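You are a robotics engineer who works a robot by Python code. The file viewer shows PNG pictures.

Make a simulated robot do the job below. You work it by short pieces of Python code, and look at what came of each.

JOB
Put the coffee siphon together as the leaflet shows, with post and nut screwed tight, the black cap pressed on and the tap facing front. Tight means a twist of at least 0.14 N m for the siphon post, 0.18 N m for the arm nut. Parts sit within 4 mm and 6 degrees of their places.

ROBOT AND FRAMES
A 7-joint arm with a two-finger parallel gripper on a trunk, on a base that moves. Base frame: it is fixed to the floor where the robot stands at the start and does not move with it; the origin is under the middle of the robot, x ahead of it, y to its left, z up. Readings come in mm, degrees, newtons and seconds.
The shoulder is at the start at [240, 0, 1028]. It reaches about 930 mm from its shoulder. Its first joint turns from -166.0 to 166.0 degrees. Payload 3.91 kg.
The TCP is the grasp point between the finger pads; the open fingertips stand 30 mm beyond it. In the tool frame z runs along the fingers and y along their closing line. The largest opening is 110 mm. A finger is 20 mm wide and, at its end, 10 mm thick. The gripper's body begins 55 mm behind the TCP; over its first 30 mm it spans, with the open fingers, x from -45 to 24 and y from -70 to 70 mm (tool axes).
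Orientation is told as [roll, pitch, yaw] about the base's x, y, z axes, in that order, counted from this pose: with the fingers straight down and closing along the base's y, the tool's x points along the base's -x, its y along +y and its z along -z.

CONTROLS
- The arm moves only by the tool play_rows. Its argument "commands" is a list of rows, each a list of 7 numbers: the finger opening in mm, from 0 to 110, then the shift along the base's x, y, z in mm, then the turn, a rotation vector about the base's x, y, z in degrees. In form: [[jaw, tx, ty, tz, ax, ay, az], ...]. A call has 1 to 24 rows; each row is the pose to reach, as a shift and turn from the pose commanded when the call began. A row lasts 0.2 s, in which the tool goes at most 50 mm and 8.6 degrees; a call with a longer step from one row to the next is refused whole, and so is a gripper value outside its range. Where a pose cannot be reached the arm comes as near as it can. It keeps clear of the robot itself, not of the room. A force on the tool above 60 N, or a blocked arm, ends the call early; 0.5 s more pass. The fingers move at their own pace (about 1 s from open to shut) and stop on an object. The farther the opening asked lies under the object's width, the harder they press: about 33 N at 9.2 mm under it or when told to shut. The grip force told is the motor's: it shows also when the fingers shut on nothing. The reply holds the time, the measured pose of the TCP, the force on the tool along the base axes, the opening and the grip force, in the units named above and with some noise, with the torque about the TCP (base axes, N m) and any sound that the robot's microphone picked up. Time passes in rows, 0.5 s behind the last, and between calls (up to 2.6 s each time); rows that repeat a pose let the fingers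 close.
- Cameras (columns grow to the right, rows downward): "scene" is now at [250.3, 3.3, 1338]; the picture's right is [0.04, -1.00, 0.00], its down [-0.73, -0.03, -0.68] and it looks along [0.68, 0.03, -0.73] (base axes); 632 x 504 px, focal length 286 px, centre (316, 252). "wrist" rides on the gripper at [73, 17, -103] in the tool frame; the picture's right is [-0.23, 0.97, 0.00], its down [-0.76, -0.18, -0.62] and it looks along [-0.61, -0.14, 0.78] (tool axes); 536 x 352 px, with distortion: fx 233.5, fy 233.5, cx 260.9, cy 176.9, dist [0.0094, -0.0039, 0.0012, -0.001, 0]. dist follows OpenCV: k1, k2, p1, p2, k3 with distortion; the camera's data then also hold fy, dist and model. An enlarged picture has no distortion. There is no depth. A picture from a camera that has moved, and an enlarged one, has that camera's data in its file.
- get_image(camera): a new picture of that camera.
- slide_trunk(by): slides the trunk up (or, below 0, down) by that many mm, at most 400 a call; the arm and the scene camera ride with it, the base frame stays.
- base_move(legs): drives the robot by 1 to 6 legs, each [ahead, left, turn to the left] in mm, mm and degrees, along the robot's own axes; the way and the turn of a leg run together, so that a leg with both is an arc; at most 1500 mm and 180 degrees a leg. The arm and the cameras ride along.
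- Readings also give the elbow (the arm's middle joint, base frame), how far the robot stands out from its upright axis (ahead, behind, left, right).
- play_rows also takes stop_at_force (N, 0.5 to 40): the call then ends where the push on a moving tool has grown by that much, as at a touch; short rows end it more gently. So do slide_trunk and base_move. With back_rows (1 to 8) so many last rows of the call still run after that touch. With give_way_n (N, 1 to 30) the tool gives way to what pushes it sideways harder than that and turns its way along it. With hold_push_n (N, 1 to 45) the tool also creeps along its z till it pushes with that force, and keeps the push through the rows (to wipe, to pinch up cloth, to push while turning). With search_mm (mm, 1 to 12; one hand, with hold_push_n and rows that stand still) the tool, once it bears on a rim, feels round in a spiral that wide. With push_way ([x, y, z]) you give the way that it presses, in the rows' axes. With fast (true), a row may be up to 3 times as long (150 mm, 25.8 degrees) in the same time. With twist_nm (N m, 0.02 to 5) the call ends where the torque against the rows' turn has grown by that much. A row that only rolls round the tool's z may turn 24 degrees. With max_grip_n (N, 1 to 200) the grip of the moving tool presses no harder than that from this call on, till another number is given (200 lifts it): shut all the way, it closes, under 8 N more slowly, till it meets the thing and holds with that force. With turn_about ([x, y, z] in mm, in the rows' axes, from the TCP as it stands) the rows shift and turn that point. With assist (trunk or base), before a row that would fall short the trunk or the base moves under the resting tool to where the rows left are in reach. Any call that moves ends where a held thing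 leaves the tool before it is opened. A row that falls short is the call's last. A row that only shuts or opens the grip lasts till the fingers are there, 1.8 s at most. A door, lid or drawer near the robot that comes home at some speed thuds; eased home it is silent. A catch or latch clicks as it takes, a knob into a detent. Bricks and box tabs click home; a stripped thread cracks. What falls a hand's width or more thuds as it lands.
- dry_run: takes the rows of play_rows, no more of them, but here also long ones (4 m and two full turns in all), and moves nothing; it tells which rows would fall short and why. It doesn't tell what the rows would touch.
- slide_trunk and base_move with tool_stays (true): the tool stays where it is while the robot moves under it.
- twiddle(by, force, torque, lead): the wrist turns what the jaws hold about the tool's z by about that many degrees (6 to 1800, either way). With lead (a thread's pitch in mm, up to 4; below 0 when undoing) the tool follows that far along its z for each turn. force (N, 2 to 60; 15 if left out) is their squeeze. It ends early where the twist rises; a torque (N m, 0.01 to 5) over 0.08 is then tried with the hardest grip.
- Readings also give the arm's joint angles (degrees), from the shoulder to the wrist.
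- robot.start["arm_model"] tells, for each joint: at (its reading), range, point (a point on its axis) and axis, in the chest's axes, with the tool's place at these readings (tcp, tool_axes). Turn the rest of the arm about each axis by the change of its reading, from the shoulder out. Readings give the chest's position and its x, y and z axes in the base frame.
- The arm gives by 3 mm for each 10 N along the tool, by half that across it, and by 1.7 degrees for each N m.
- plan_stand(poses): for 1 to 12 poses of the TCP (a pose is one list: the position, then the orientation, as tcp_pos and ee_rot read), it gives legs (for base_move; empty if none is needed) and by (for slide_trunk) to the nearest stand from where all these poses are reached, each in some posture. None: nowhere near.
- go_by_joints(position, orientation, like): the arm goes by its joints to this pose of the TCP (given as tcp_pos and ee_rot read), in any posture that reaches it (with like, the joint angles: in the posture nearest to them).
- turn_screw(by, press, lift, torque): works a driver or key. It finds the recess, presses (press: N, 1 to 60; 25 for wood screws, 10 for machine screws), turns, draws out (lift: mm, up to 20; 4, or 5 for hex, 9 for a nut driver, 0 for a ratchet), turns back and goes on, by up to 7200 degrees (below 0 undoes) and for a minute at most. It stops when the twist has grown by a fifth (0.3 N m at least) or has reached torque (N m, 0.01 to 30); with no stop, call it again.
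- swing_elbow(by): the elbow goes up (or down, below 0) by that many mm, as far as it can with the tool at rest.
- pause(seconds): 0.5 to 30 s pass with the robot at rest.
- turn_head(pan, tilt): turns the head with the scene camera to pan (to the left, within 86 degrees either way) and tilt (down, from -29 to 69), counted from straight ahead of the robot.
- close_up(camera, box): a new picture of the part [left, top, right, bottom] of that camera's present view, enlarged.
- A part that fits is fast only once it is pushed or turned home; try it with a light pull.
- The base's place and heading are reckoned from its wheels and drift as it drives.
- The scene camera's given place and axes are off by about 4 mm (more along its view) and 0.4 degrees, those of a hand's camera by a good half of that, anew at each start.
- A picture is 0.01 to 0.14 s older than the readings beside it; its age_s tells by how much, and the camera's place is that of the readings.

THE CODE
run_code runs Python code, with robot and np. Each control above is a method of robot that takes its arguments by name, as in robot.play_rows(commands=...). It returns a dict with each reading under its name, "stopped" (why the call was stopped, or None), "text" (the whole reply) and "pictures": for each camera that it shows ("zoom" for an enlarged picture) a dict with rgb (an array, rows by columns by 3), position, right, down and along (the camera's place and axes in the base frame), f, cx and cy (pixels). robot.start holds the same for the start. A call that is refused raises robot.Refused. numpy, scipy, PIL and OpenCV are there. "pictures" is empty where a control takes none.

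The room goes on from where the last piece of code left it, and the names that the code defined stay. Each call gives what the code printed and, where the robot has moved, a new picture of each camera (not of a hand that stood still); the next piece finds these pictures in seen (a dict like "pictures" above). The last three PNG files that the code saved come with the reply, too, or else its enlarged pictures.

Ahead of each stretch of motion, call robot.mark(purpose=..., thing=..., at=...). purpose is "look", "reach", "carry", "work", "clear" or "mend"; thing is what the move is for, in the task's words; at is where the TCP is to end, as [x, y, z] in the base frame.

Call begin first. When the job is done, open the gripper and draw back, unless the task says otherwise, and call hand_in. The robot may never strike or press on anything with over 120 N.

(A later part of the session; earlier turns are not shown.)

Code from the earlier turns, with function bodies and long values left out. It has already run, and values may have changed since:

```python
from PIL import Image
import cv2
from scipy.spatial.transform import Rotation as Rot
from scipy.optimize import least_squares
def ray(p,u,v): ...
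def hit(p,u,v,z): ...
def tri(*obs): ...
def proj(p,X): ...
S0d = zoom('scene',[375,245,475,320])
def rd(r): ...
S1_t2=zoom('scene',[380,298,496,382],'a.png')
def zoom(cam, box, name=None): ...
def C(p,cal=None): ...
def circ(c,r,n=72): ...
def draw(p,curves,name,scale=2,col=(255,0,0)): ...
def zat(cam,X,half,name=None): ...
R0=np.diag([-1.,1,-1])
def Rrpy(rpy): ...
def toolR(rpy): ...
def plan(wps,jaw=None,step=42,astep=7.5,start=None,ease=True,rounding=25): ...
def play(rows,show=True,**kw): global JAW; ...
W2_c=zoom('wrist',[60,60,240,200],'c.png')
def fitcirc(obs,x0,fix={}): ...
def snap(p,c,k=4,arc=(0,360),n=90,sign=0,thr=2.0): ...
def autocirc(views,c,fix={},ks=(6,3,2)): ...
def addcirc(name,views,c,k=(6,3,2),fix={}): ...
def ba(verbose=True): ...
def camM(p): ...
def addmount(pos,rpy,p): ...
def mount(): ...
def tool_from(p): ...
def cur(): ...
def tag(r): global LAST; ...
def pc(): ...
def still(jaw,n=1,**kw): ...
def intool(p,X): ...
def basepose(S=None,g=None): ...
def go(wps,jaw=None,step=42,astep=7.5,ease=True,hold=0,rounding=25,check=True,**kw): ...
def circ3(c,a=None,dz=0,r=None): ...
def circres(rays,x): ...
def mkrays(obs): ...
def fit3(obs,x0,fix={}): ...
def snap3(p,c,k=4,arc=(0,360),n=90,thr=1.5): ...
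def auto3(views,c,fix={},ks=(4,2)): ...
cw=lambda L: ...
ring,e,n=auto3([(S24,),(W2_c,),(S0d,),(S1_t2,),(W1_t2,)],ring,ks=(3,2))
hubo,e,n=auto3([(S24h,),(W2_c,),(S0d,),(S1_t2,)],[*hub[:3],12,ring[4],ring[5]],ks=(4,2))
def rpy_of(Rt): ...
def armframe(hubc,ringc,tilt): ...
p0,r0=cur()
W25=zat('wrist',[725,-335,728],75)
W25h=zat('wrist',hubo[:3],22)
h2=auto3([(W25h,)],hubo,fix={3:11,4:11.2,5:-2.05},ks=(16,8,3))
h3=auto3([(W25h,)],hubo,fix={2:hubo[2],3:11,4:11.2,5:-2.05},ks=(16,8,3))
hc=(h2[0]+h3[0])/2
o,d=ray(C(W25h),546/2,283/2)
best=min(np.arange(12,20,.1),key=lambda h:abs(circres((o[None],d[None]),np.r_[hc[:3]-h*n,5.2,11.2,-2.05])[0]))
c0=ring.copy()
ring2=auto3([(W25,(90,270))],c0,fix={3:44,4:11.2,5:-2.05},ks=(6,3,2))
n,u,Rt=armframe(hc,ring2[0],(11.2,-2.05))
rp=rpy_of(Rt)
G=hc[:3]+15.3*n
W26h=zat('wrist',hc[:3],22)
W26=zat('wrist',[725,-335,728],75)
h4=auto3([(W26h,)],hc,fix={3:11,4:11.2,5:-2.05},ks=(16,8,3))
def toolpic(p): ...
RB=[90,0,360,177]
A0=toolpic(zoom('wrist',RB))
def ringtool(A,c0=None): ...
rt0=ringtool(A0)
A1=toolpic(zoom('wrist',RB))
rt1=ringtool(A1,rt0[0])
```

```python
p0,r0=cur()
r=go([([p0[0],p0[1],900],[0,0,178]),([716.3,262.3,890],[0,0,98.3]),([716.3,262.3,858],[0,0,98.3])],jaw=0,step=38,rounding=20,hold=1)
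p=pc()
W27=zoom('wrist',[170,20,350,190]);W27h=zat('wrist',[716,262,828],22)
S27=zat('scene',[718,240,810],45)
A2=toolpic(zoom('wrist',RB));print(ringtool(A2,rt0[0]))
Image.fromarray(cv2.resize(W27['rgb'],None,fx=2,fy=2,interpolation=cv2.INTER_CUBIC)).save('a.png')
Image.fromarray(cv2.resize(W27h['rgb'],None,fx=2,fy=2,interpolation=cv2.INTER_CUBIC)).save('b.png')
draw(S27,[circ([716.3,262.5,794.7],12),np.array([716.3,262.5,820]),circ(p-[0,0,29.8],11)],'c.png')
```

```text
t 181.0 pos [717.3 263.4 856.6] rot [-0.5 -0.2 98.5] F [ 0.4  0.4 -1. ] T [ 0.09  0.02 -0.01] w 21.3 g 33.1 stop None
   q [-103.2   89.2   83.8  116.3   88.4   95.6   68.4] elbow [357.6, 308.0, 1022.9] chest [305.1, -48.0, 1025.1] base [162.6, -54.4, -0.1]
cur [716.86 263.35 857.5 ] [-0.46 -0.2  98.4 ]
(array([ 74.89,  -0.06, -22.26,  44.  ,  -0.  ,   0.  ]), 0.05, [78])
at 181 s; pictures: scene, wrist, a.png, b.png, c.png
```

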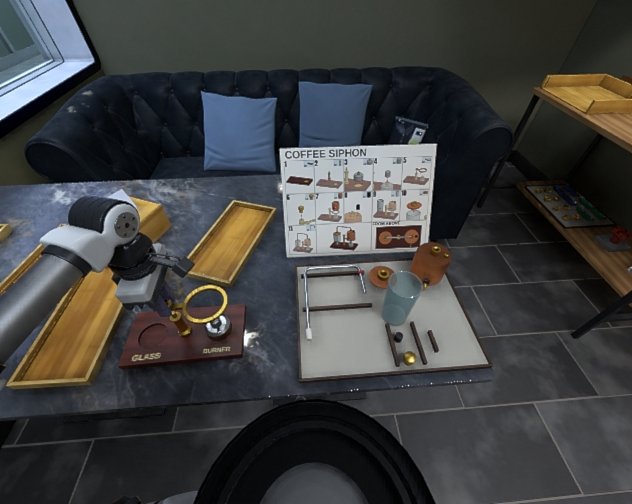

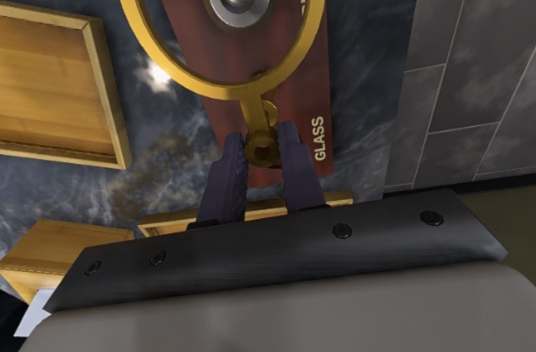

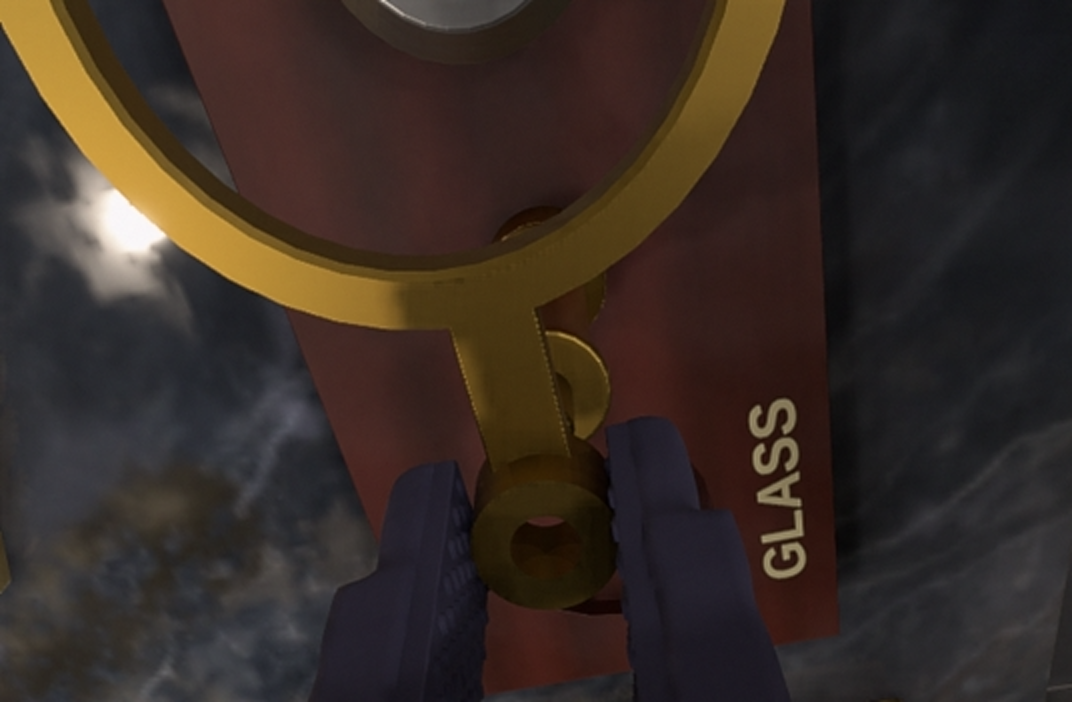

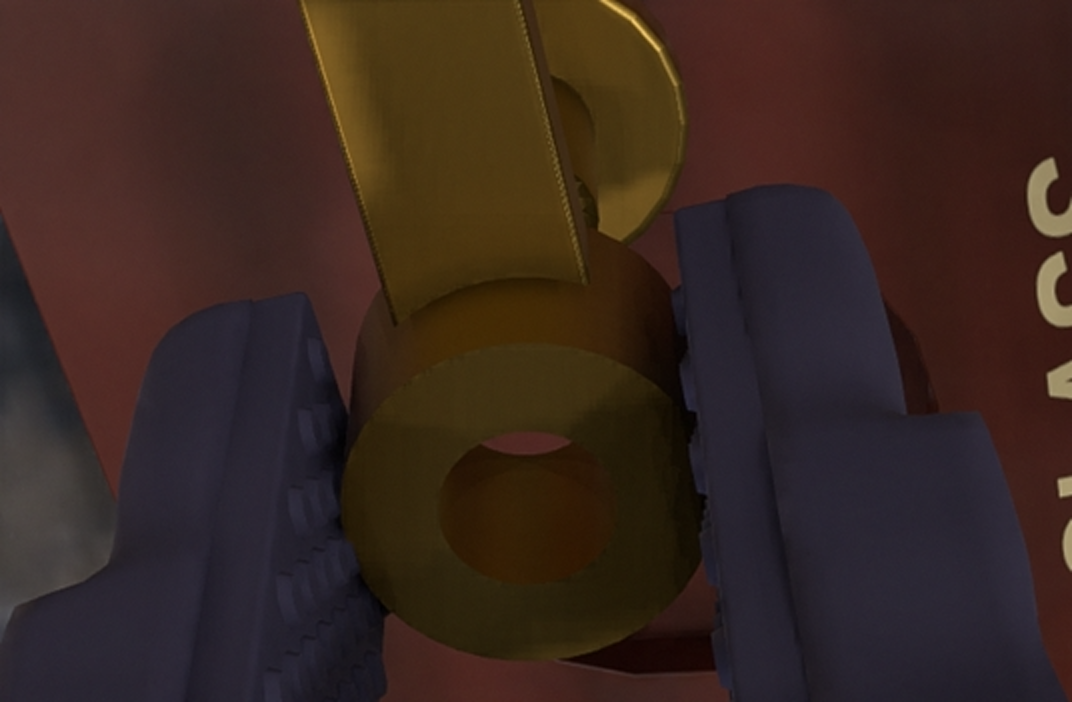

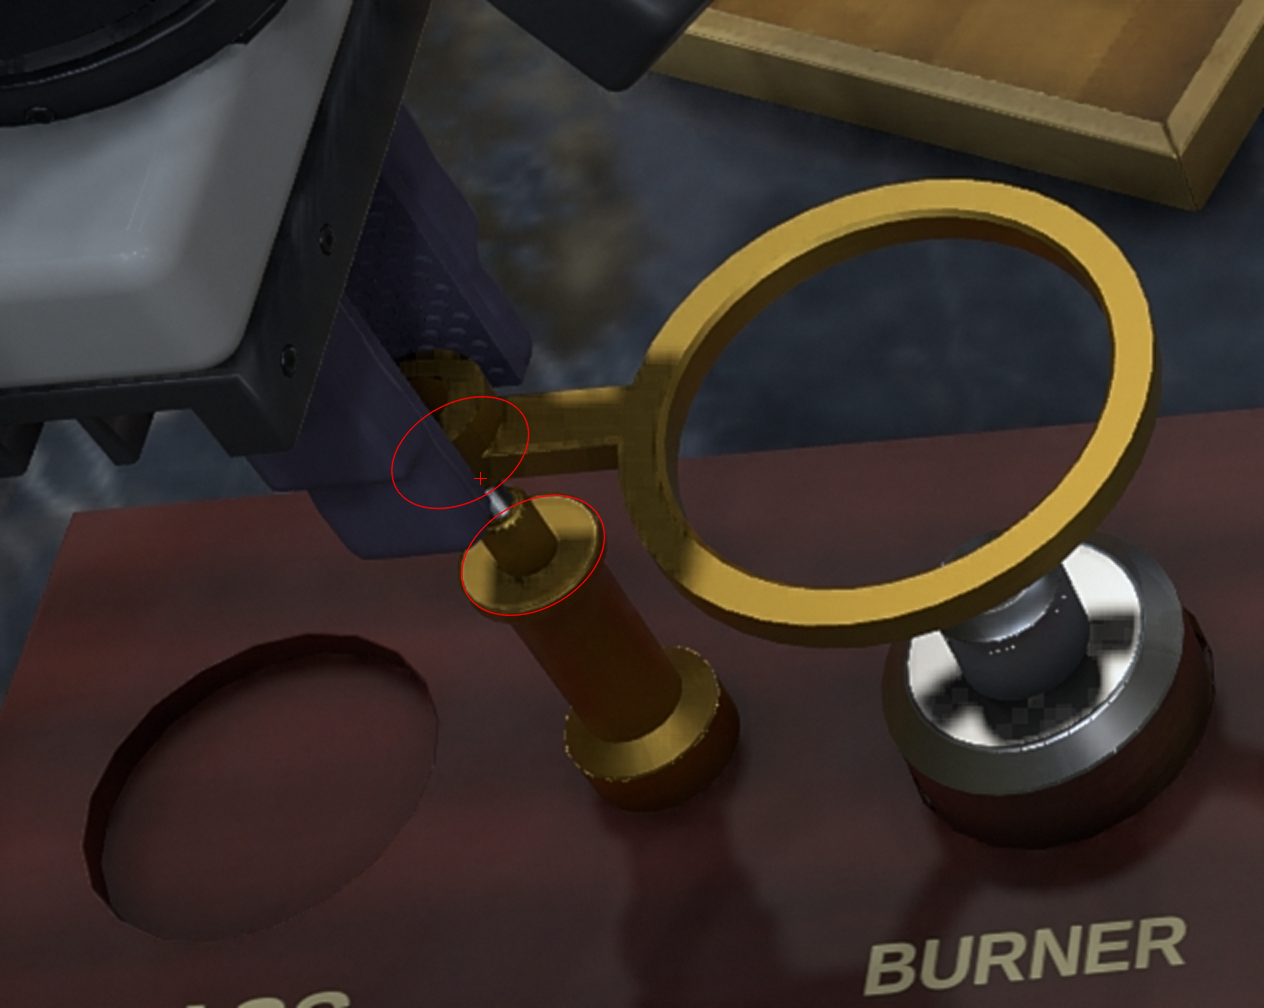

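```python
W27c=zat('wrist',[716,262,805],22)
kc=autocirc([(W27c,(150,265))],[716.3,262.5,794.7,11.9],fix={2:794.7,3:11.9},ks=(14,6,3));print('collar wrist',kc)
hh=autocirc([(W27h,)],[p[0],p[1],p[2]-13.8,11],fix={2:p[2]-13.8,3:11},ks=(10,5,3));print('hub wrist',hh)
ks_=autocirc([(S27,)],[716.3,262.5,794.7,11.9],fix={2:794.7,3:11.9},ks=(4,2));print('collar scene',ks_)
t,R=cur();Rt=R.as_matrix()@R0
rc=t+Rt@np.array([74.9,0,22.2]);print('ring predicted',rc)
rs=auto3([(S27,)],[*rc,44,0,0],fix={2:rc[2],3:44},ks=(6,3,2));print('ring scene',rs)
Wr=zoom('wrist',RB)
rb=auto3([(S27,),(Wr,(10,175))],[*rc,44,0,0],fix={3:44},ks=(6,3,2));print('ring both',rb)
draw(W27c,[circ(kc[0][:3],11.9),circ(hh[0][:3],11)],'a.png')
```

```text
collar wrist (array([716.97, 262.49, 794.7 ,  11.9 ]), 0.2, [89])
hub wrist (array([716.68, 263.6 , 843.7 ,  11.01]), 0.12, [79])
collar scene (array([716.45, 263.01, 794.7 ,  11.72]), 0.48, [81])
ring predicted [727.97 189.36 835.04]
ring scene (array([727.22, 190.59, 835.04,  44.  ,   0.48,  -0.82]), 0.04, [84])
ring both (array([727.83, 190.51, 833.78,  43.98,  -1.51,  -1.43]), 0.14, [67, 82])
at 181 s; pictures: a.png
```

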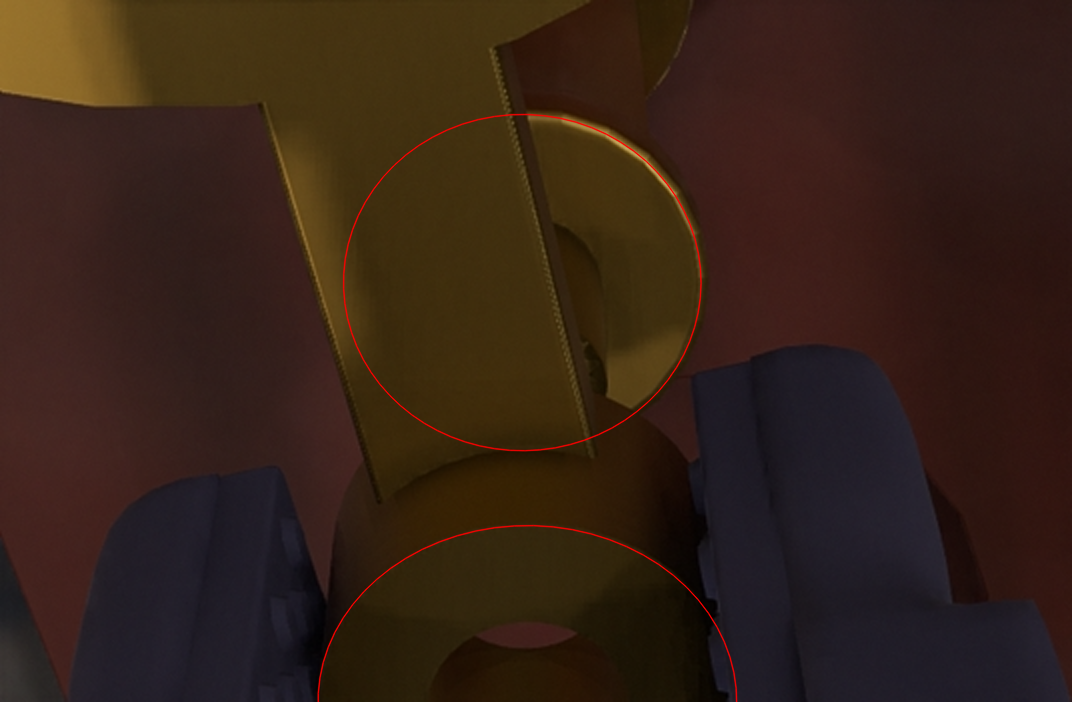

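```python
rows=[[0,0.3,-1.5,-z,0.4,0.25,-0.1] for z in (3,7,11,14,16,18,20,23,26,29,31,33,34.5)]
r=play(rows,stop_at_force=5)
p=pc();print('hub bottom z',p[2]-29.8, r['tcp_pos'][2]-29.8)
W28=zat('wrist',[716,262,p[2]-20],25,'a.png')
S28=zat('scene',[718,240,800],45,'b.png')
```

```text
t 184.2 pos [718.1 261.4 826.1] rot [ 0.  -0.3 98.5] F [-1.2 -0.1 -0.4] T [ 0.07  0.02 -0.02] w 21.3 g 33.1 stop stopped in row 13: the force on the tool changed by as much as was asked; the commanded pose now lies on the row's line, as far along as the tool got
   q [-103.    87.4   87.5  116.6   91.5   93.6   68.1] elbow [359.7, 310.3, 1009.1] chest [305.0, -48.1, 1025.1] base [162.6, -54.4, -0.1]
cur [717.13 261.3  826.18] [ 0.1  -0.25 98.51]
hub bottom z 796.3797933069458 796.3000000000001
at 184 s; pictures: scene, wrist, a.png, b.png
```

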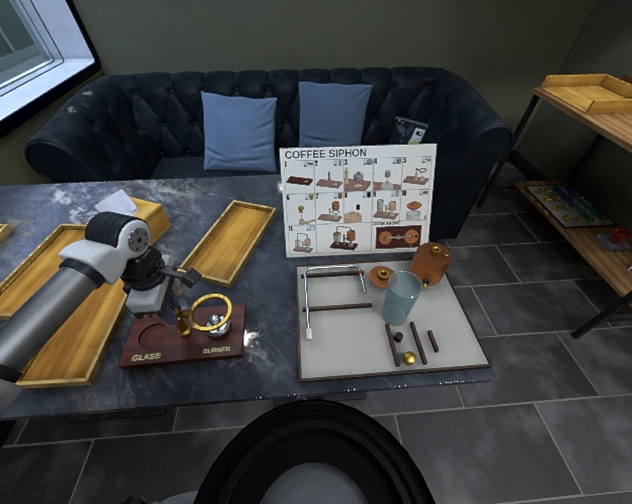

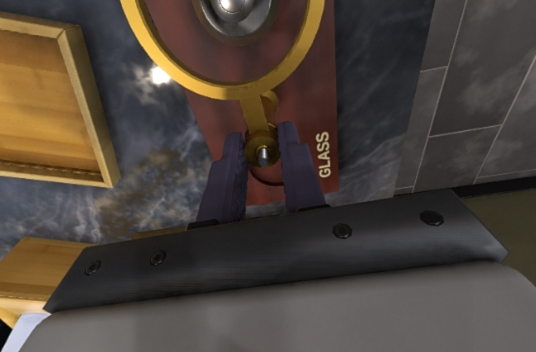

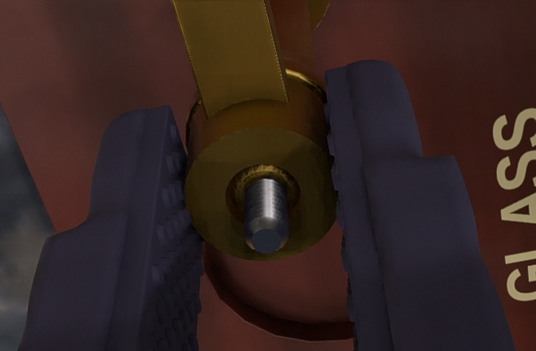

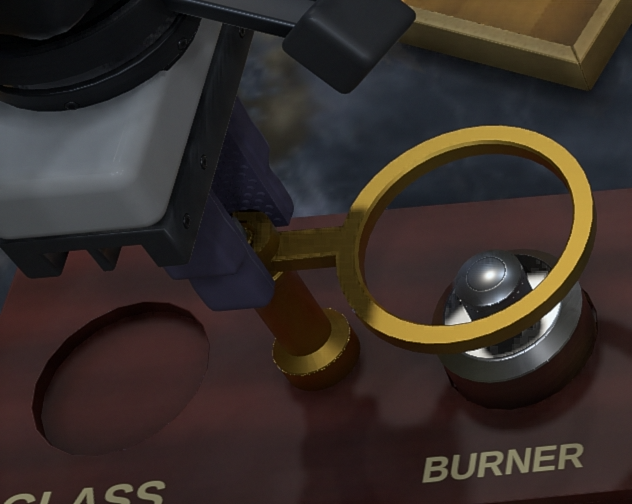

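```python
robot.mark(purpose='clear',thing='ring arm',at=[717,261,875])
r=still(36,2)
p=pc()
W29=zat('wrist',[716,262,805],22);Wr=zoom('wrist',RB)
S29=zat('scene',[718,240,800],45)
def armcheck(S,Wr=None,z=802.6):
    rs=auto3([(S,)],[727,188.3,z,44,0,0],fix={3:44,2:z},ks=(8,4,2));print('ring scene',rs)
    return rs
rs=armcheck(S29)
print('ring in tool',ringtool(toolpic(Wr),rt0[0]))
hh=autocirc([(W29,)],[p[0],p[1],p[2]-14.5,11],fix={3:11},ks=(10,5,3));print('hub wrist',hh,intool(W29,hh[0][:3]))
Image.fromarray(cv2.resize(W29['rgb'],None,fx=2,fy=2,interpolation=cv2.INTER_CUBIC)).save('a.png')
draw(S29,[circ3(rs[0])],'b.png')
```

```text
t 184.9 pos [718.3 260.4 825.8] rot [-0.1 -0.3 98.5] F [ 0.9 -0.4  0.2] T [ 0.02 -0.05 -0.01] w 36.4 g 0.1 stop None
   q [-102.9   87.4   87.5  116.4   91.5   93.6   68.1] elbow [360.9, 311.1, 1009.8] chest [305.0, -48.1, 1025.1] base [162.6, -54.4, -0.1]
cur [719.08 260.59 826.76] [ 0.03 -0.24 98.48]
ring scene (array([726.21, 187.78, 802.6 ,  43.98,   3.12,   0.45]), 0.09, [87])
ring in tool (array([ 73.8 ,  -1.  , -25.09,  44.  ,   0.  ,   0.  ]), 0.06, [77])
hub wrist (array([718.24, 261.77, 810.21,  11.  ]), 0.18, [30]) [-1.22  0.65 16.56]
at 185 s; pictures: scene, wrist, a.png, b.png
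```

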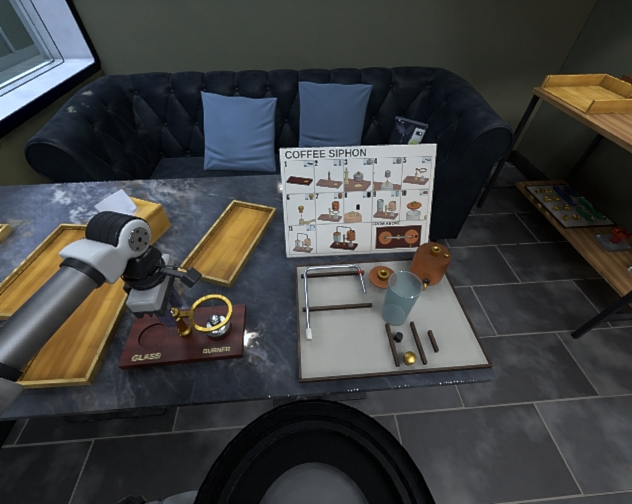

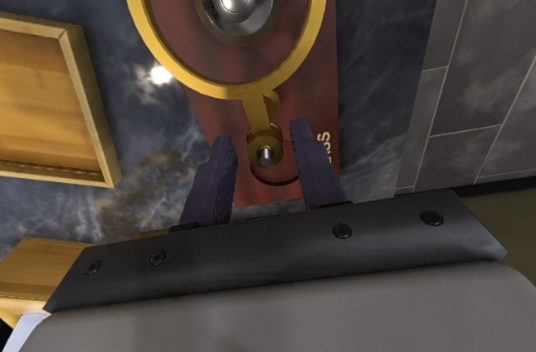

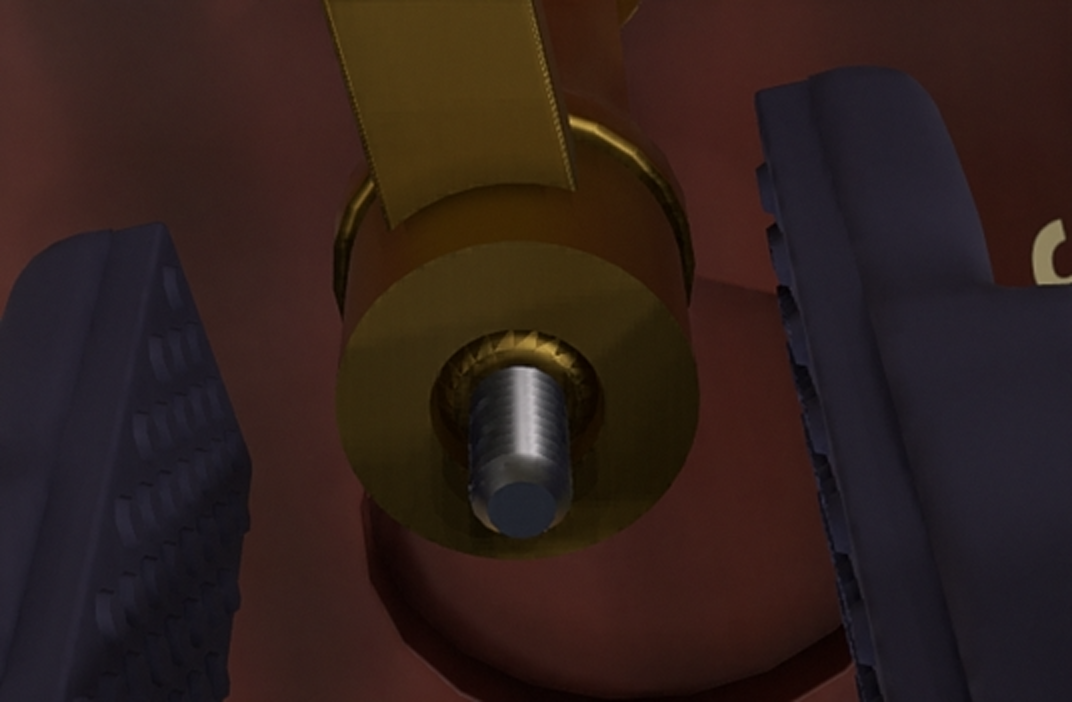

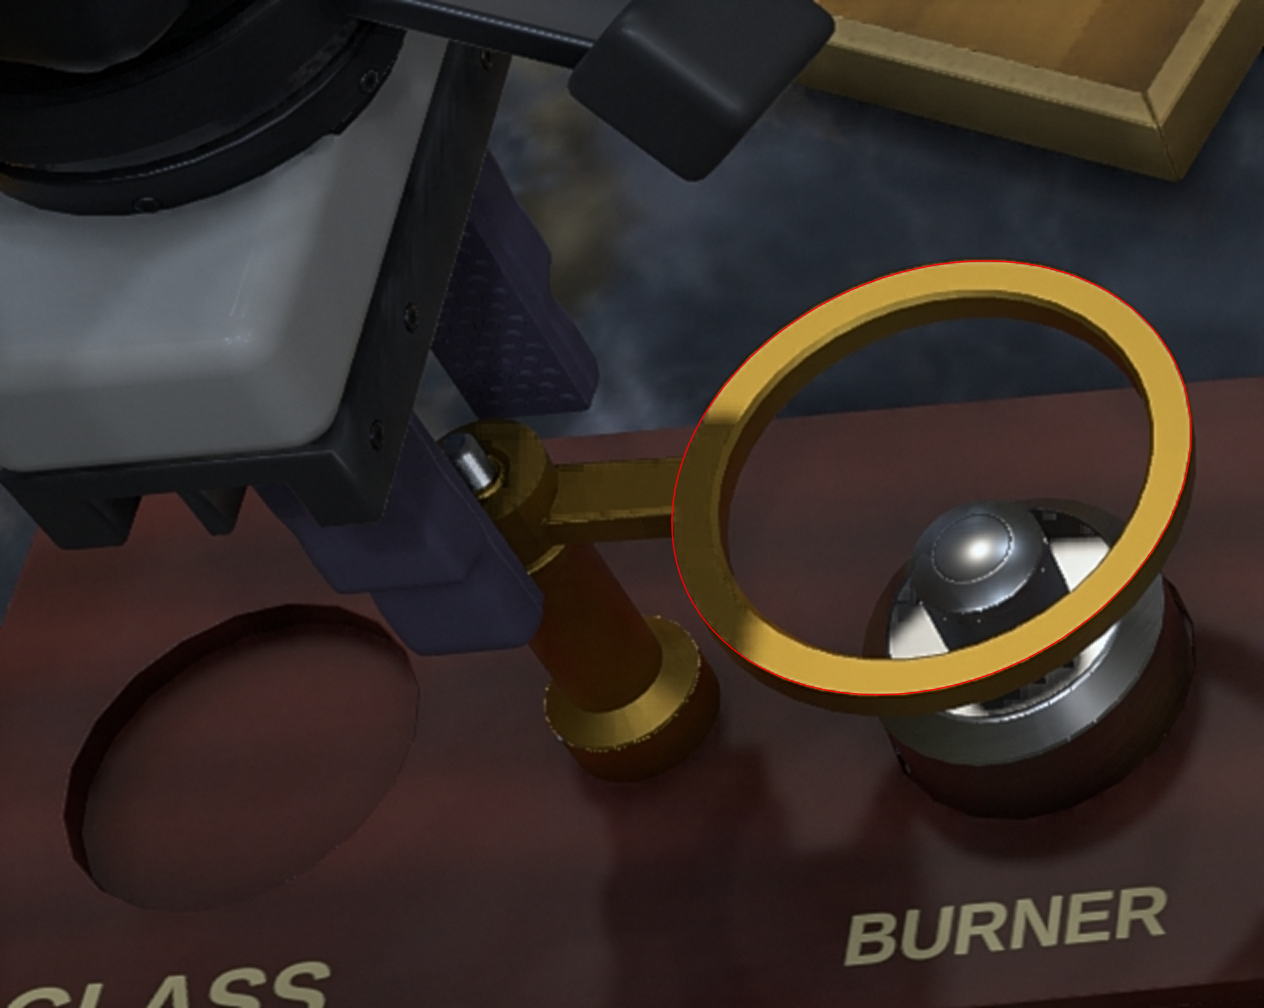

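```python
S30=zat('scene',[700,-240,725],25)
Image.fromarray(cv2.resize(S30['rgb'],None,fx=2,fy=2,interpolation=cv2.INTER_CUBIC)).save('a.png')
nt=autocirc([(S30,),(W2_c,),(W25,),(A1 if 0 else S0d,)],[674.1,-241.4,738.3,4.5],ks=(3,2));print('nut top circle',nt)
x,y=nt[0][:2]
cv=[circ([x,y,z],r_) for z,r_ in((nt[0][2],nt[0][3]),(734,13),(724,13),(710.8,9))]
kb=autocirc([(S30,(-80,80)),(W2_c,(-80,80)),(W25,(0,160))],[728,-226,731,9],ks=(8,4,2));print('black top',kb)
cv+=[circ(kb[0][:3],kb[0][3]),circ([*kb[0][:2],710.8],kb[0][3])]
draw(S30,cv,'a.png');draw(W25,cv,'b.png');draw(W2_c,cv,'c.png')
for u,v in((38,168),(95,392),(171,158),(243,380)): print(hit(C(S1_t2),u,v,719))
```

```text
nut top circle (array([ 673.44, -241.39,  738.86,    4.14]), 0.35, [75, 76, 34, 64])
black top (array([ 724.35, -226.4 ,  731.64,    9.02]), 0.24, [90, 90, 61])
[ 758.14 -205.65  719.  ]
[ 660.43 -215.44  719.  ]
[ 765.38 -264.99  719.  ]
[ 667.55 -275.17  719.  ]
at 185 s; pictures: a.png, b.png, c.png
```

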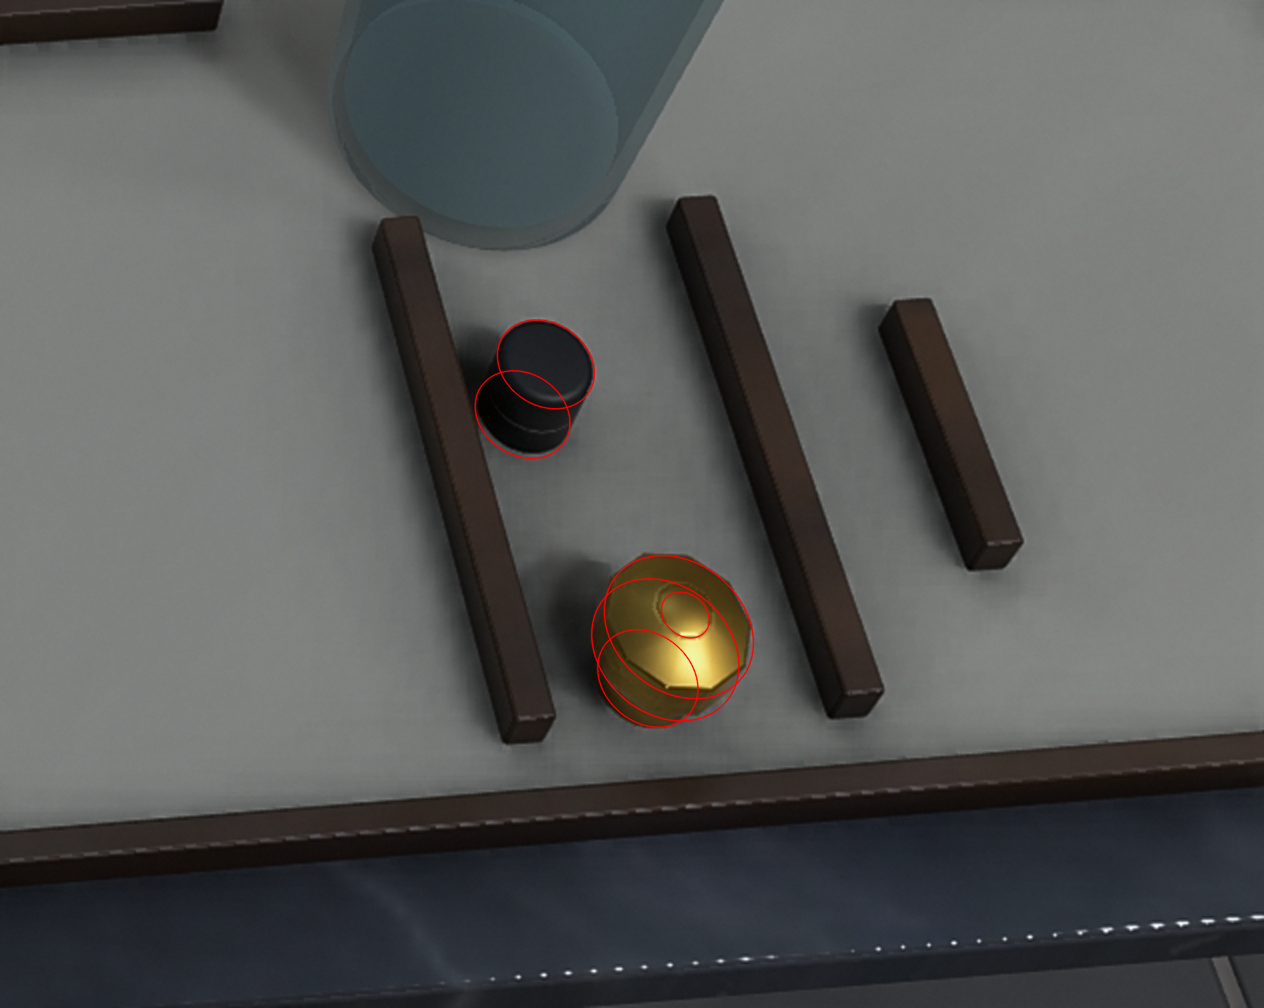

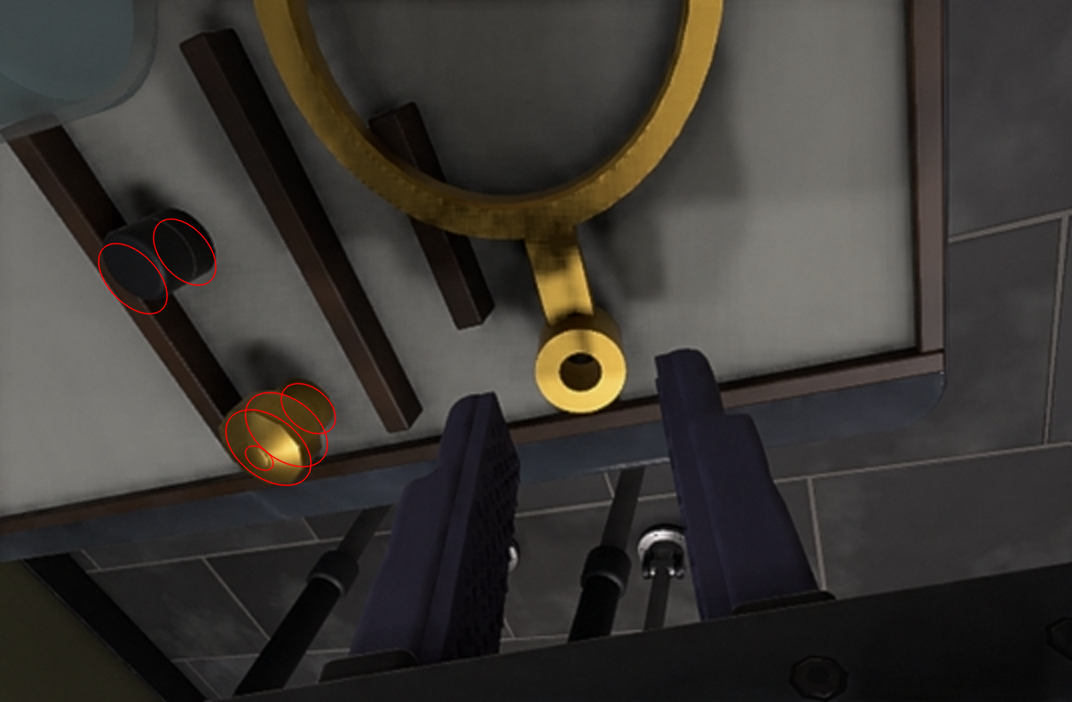

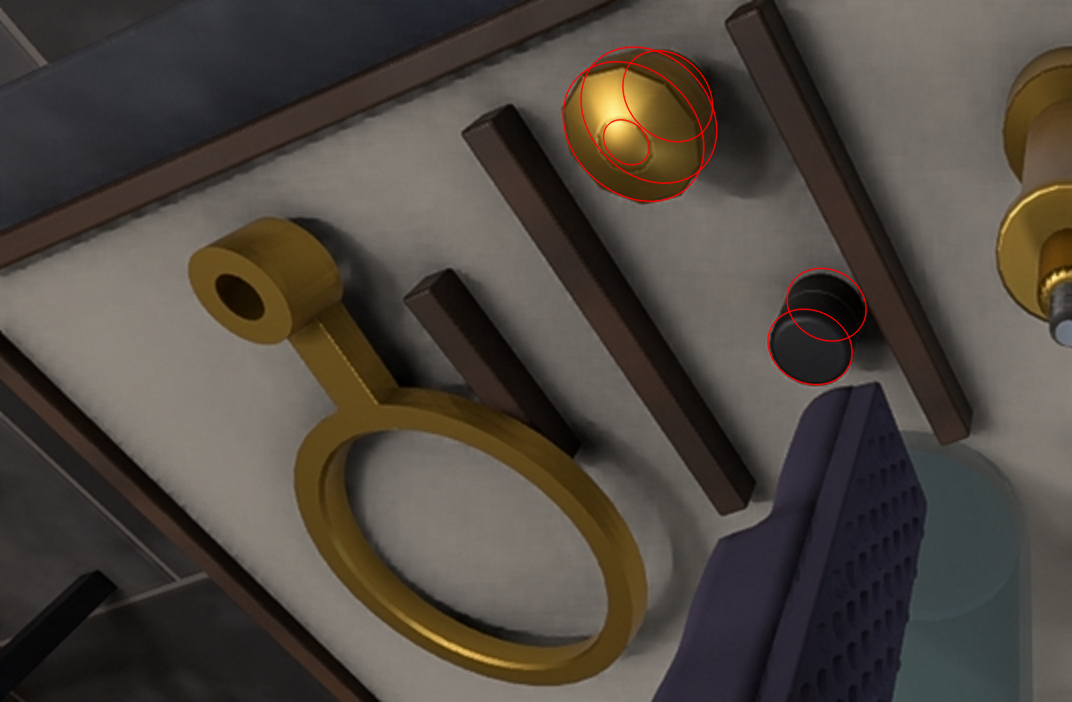

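```python
V=np.array([hit(C(S30),u/2,v/2,733.8) for u,v in((668,688),(712,690),(745,662),(752,622),(643,553),(686,557))])
ang=np.degrees(np.arctan2(V[:,1]+241.4,V[:,0]-673.8));print(ang,np.hypot(V[:,1]+241.4,V[:,0]-673.8))
va=np.degrees(np.angle(np.exp(1j*np.radians(ang*10)).mean()))/10;print('vertex angle',va,'flat normal',va+18,va-18)
fl_=min((va+18+36*k for k in range(-3,3)),key=lambda a:abs(a-6));nyaw=90+fl_;print(nyaw)
```

```text
[ 162.21 -161.49 -121.16  -86.47   16.25  -17.41] [12.3  12.4  12.57 13.48 13.43 13.04]
vertex angle -16.699817486462543 flat normal 1.3001825135374574 -34.69981748646254
91.30018251353746
at 185 s; pictures: none, as the robot has not moved
```

```python
p0,r0=cur()
robot.mark(purpose='reach',thing='arm nut',at=[673.8,-241.4,751])
r=go([([p0[0],p0[1],885],[0,0,98]),([700,-50,850],[0,0,93]),([673.6,-241.4,835],[0,0,91]),([673.6,-241.4,790],[0,0,91])],jaw=40,step=42,rounding=20,hold=1)
p=pc()
W31=zat('wrist',[673.8,-241.4,728],25)
Image.fromarray(cv2.resize(W31['rgb'],None,fx=2,fy=2,interpolation=cv2.INTER_CUBIC)).save('a.png')
S31=zat('scene',[730,-235,830],70,'b.png')
S31b=zat('scene',[718,240,800],45,'c.png')
```

```text
t 188.7 pos [ 672.1 -241.9  789.2] rot [-0.2 -0.3 91.3] F [0.  0.  0.4] T [0.   0.04 0.01] w 40.1 g 0.0 stop None
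   q [-32.1  91.6  96.3 137.1  93.6  84.9 -16.3] elbow [727.9, 113.2, 1029.5] chest [306.0, -48.3, 1023.7] base [162.6, -54.4, -0.1]
cur [ 670.16 -241.16  789.58] [-0.1  -0.38 91.22]
at 189 s; pictures: scene, wrist, a.png, b.png, c.png
```

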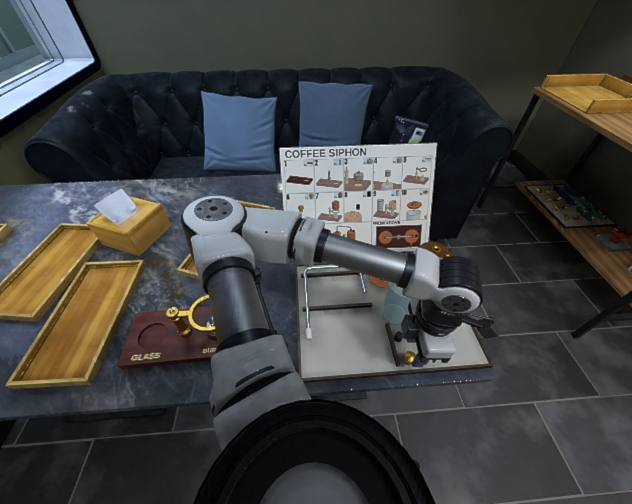

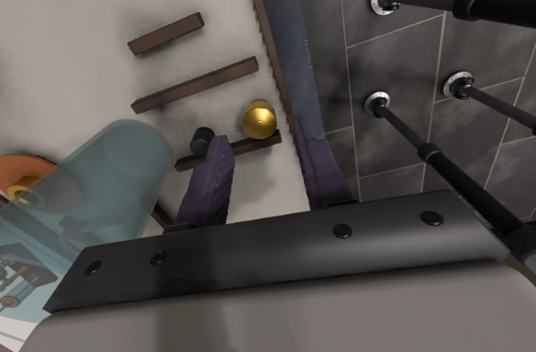

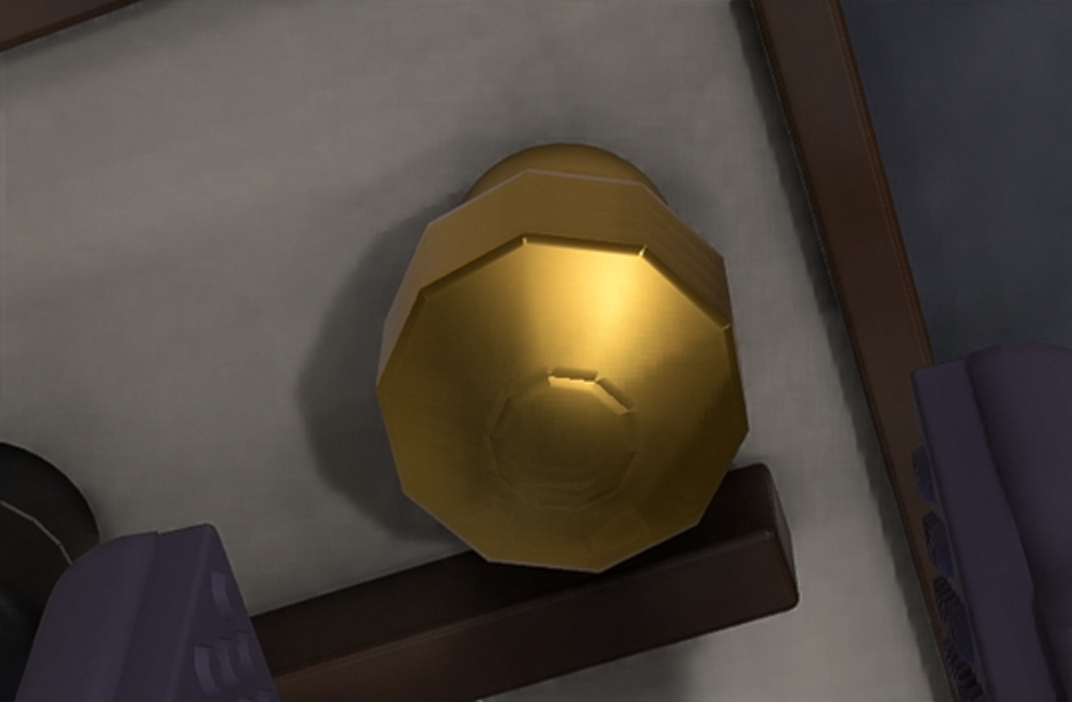

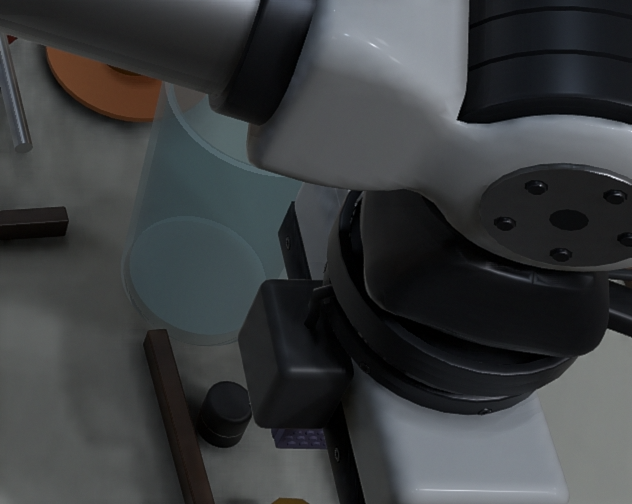

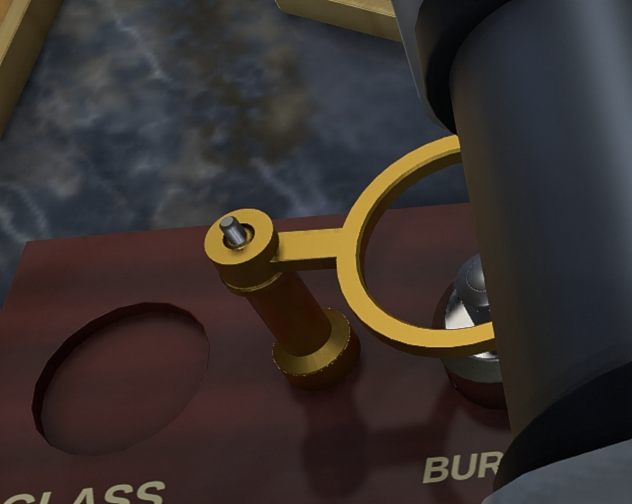

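```python
top=[(523,236),(643,249),(729,326),(749,428),(697,524),(597,573),(487,561),(403,491),(376,387),(421,291)]
h2_=lambda t:(t+.5)/2-.5
q=C(W31)
for z in (733,734,735):
    V=np.array([hit(q,h2_(u),h2_(v),z) for u,v in top]);c=V.mean(0);d=V-c
    print(z,c,np.linalg.norm(d,axis=1).mean(),np.degrees(np.angle(np.exp(10j*np.arctan2(d[:,1],d[:,0])).mean()))/10)
nb=autocirc([(W31,(235,320))],[c[0],c[1],710.8,9],fix={2:710.8,3:9},ks=(10,5,2));print('shank bottom',nb)
V=np.array([hit(q,h2_(u),h2_(v),734) for u,v in top]);NC=V.mean(0)
print('lower', [min(np.arange(718,732,.1),key=lambda z:np.linalg.norm(proj(q,[V[i][0],V[i][1],z])-[h2_(u),h2_(v)])) for i,(u,v) in((0,(527,169)),(1,(642,181)),(2,(724,256)),(9,(428,224)))])
Wg=zoom('wrist',[0,100,230,300])
gbb=autocirc([(Wg,)],[789.5,-226,711,30.5],fix={2:711},ks=(6,3,2));print('glass bottom',gbb)
draw(Wg,[circ(gbb[0][:3],gbb[0][3]),circ([789.5,-226.2,840.6],36)],'a.png')
```

```text
733 [ 672.37 -238.86  733.  ] 13.276704441878573 17.022143144447778
734 [ 672.26 -239.35  734.  ] 13.193780381477742 17.02214314444779
735 [ 672.14 -239.84  735.  ] 13.110856321076932 17.022143144447803
shank bottom (array([ 671.92, -240.71,  710.8 ,    9.  ]), 0.06, [86])
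lower [np.float64(722.200000000001), np.float64(722.1000000000009), np.float64(722.300000000001), np.float64(722.600000000001)]
glass bottom (array([ 789.42, -225.39,  711.  ,   31.31]), 0.33, [74])
at 189 s; pictures: a.png
```

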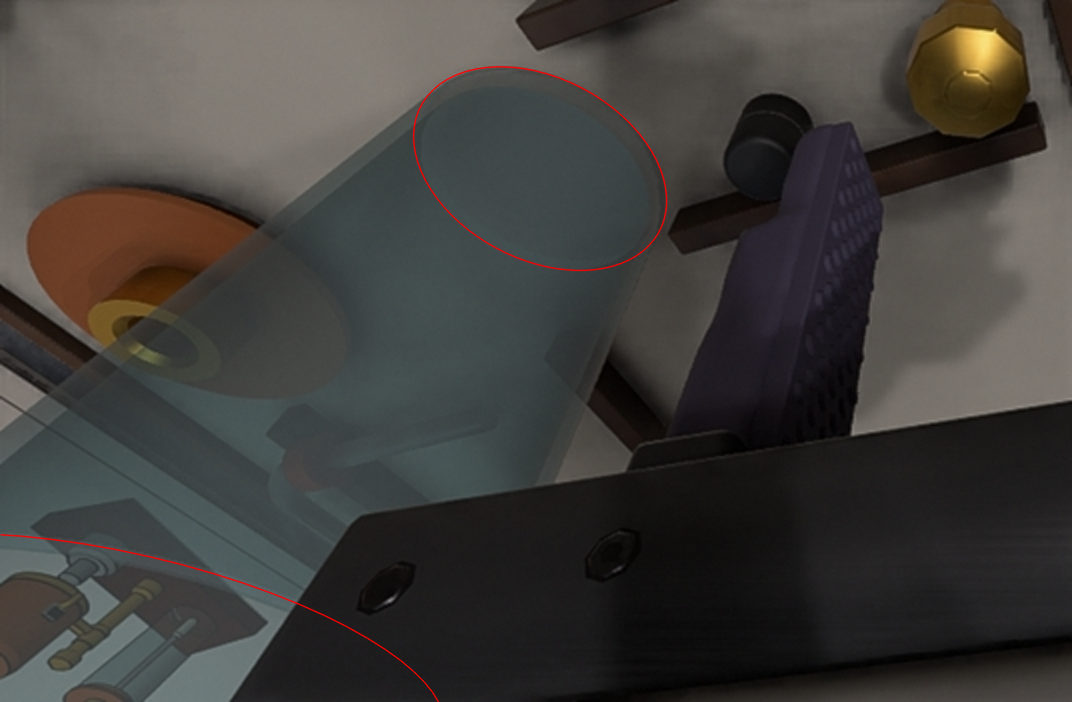

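```python
r=go([([672,-240.5,775],[0,0,90]),([672,-240.5,751.5],[0,0,90])],jaw=37,step=16,rounding=8,stop_at_force=5)
p=pc()
r=still(0,2)
pg=pc();NUT_DZ=pg[2]-710.8
W32=zat('wrist',[672,-240.5,728],25)
Image.fromarray(cv2.resize(W32['rgb'],None,fx=2,fy=2,interpolation=cv2.INTER_CUBIC)).save('a.png')
```

```text
t 190.7 pos [ 674.1 -240.3  750.3] rot [-0.2  0.2 89.5] F [ 0.2 -0.6 -0.2] T [ 0.   -0.01  0.01] w 37.0 g 0.1 stop None
   q [-32.4  89.2 102.3 136.2  99.7  82.  -14.1] elbow [727.1, 111.3, 1011.4] chest [306.0, -48.4, 1023.7] base [162.6, -54.4, -0.1]
cur [ 674.01 -239.87  750.44] [-0.24  0.23 89.49]
t 191.9 pos [ 674.1 -240.3  750.2] rot [-0.2  0.2 89.5] F [ 0.   0.  -0.2] T [-0.02  0.02 -0.03] w 24.7 g 32.6 stop None
   q [-32.3  89.2 102.3 136.2  99.7  82.  -14.1] elbow [727.1, 111.3, 1011.4] chest [306.0, -48.4, 1023.7] base [162.6, -54.4, -0.1]
cur [ 674.   -239.9   750.43] [-0.23  0.23 89.49]
at 192 s; pictures: scene, wrist, a.png
```

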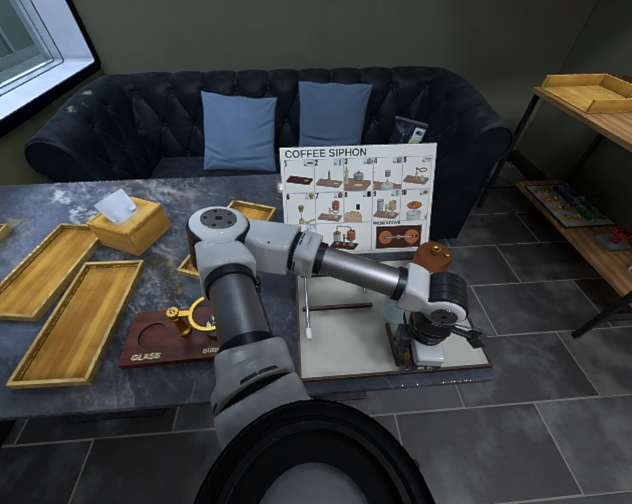

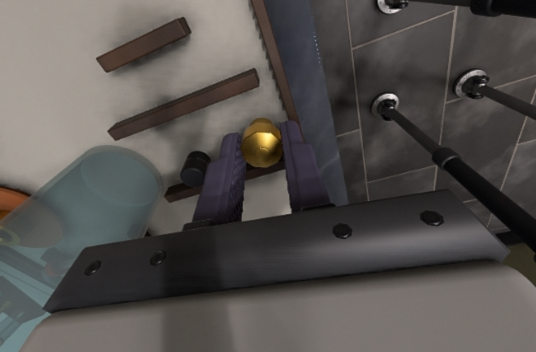

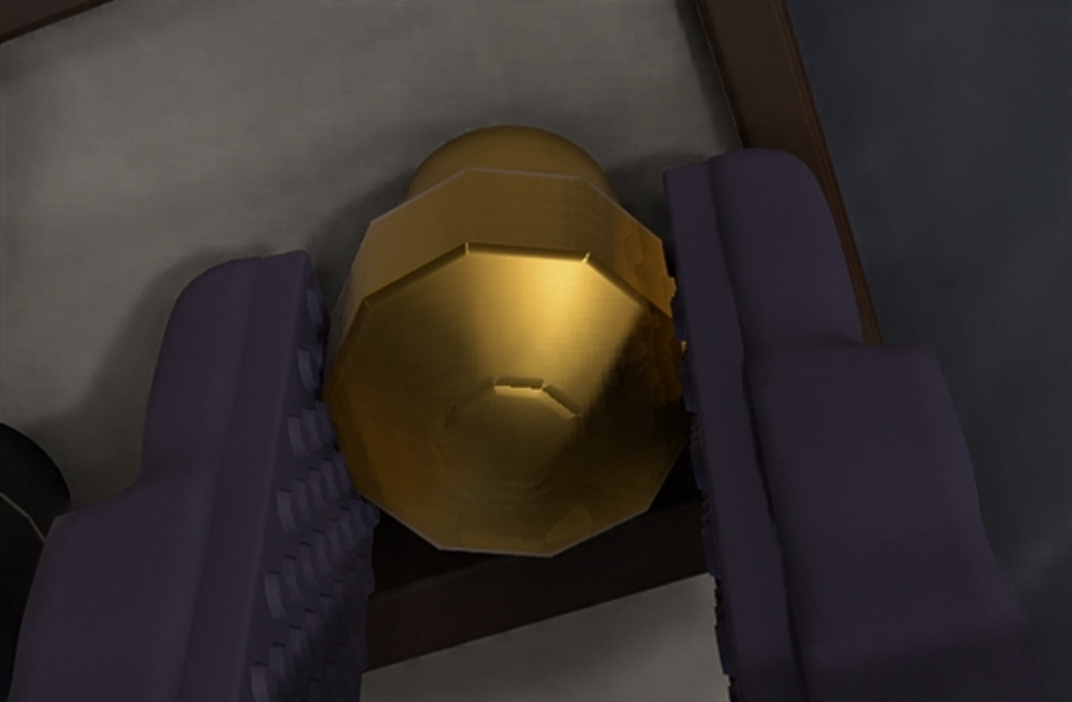

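```python
Tq=toolpic(W32)
nbt=autocirc([(Tq,(-40,40))],[0,0,-NUT_DZ,9],fix={2:-NUT_DZ,3:9},ks=(10,5,2));print('shank in tool',nbt)
ids=[0,1,4,5,6,9];pts=[(467,243),(589,254),(648,510),(551,557),(440,548),(364,298)]
def f(x):
    a=np.radians(x[3]+36*np.array(ids)*(-1));X=np.stack([x[0]+13.03*np.cos(a),x[1]+13.03*np.sin(a),0*a+x[2]],1)
    return (proj(C(Tq),X)-h2_(np.array(pts,float))).ravel()
s=min((least_squares(f,[0,0,-14,a0]) for a0 in(0,36,-36)),key=lambda s:s.cost);print('head in tool',s.x,s.cost)
p0,r0=cur()
robot.mark(purpose='carry',thing='arm nut',at=[716.3,262.4,855])
r=go([([p0[0],p0[1],850],[0,0,90]),([700,-50,880],[0,0,94]),([716.3,262.4,890],[0,0,98.3]),([716.3,262.4,866],[0,0,98.3])],jaw=0,step=38,rounding=20,hold=1)
p=pc()
W33=zat('wrist',[716,262,815],25);S33=zat('scene',[716,255,815],25)
Image.fromarray(cv2.resize(W33['rgb'],None,fx=2,fy=2,interpolation=cv2.INTER_CUBIC)).save('a.png')
Image.fromarray(cv2.resize(S33['rgb'],None,fx=2,fy=2,interpolation=cv2.INTER_CUBIC)).save('b.png')
```

```text
shank in tool (array([  1.49,  -0.36, -39.63,   9.  ]), 0.02, [90])
head in tool [  1.2   -0.34 -14.31  -0.44] 0.6201766692321645
t 196.1 pos [715.  262.2 866.6] rot [ 0.4  0.  98.3] F [ 0.4 -0.7 -0.8] T [ 0.01 -0.04 -0.01] w 24.7 g 32.6 stop None
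   q [-102.8   90.    82.9  115.7   86.8   96.7   68.6] elbow [363.0, 313.0, 1029.6] chest [306.3, -49.3, 1024.8] base [162.6, -54.4, -0.1]
cur [716.63 263.11 866.16] [ 0.32  0.   98.2 ]
at 196 s; pictures: scene, wrist, a.png, b.png
```

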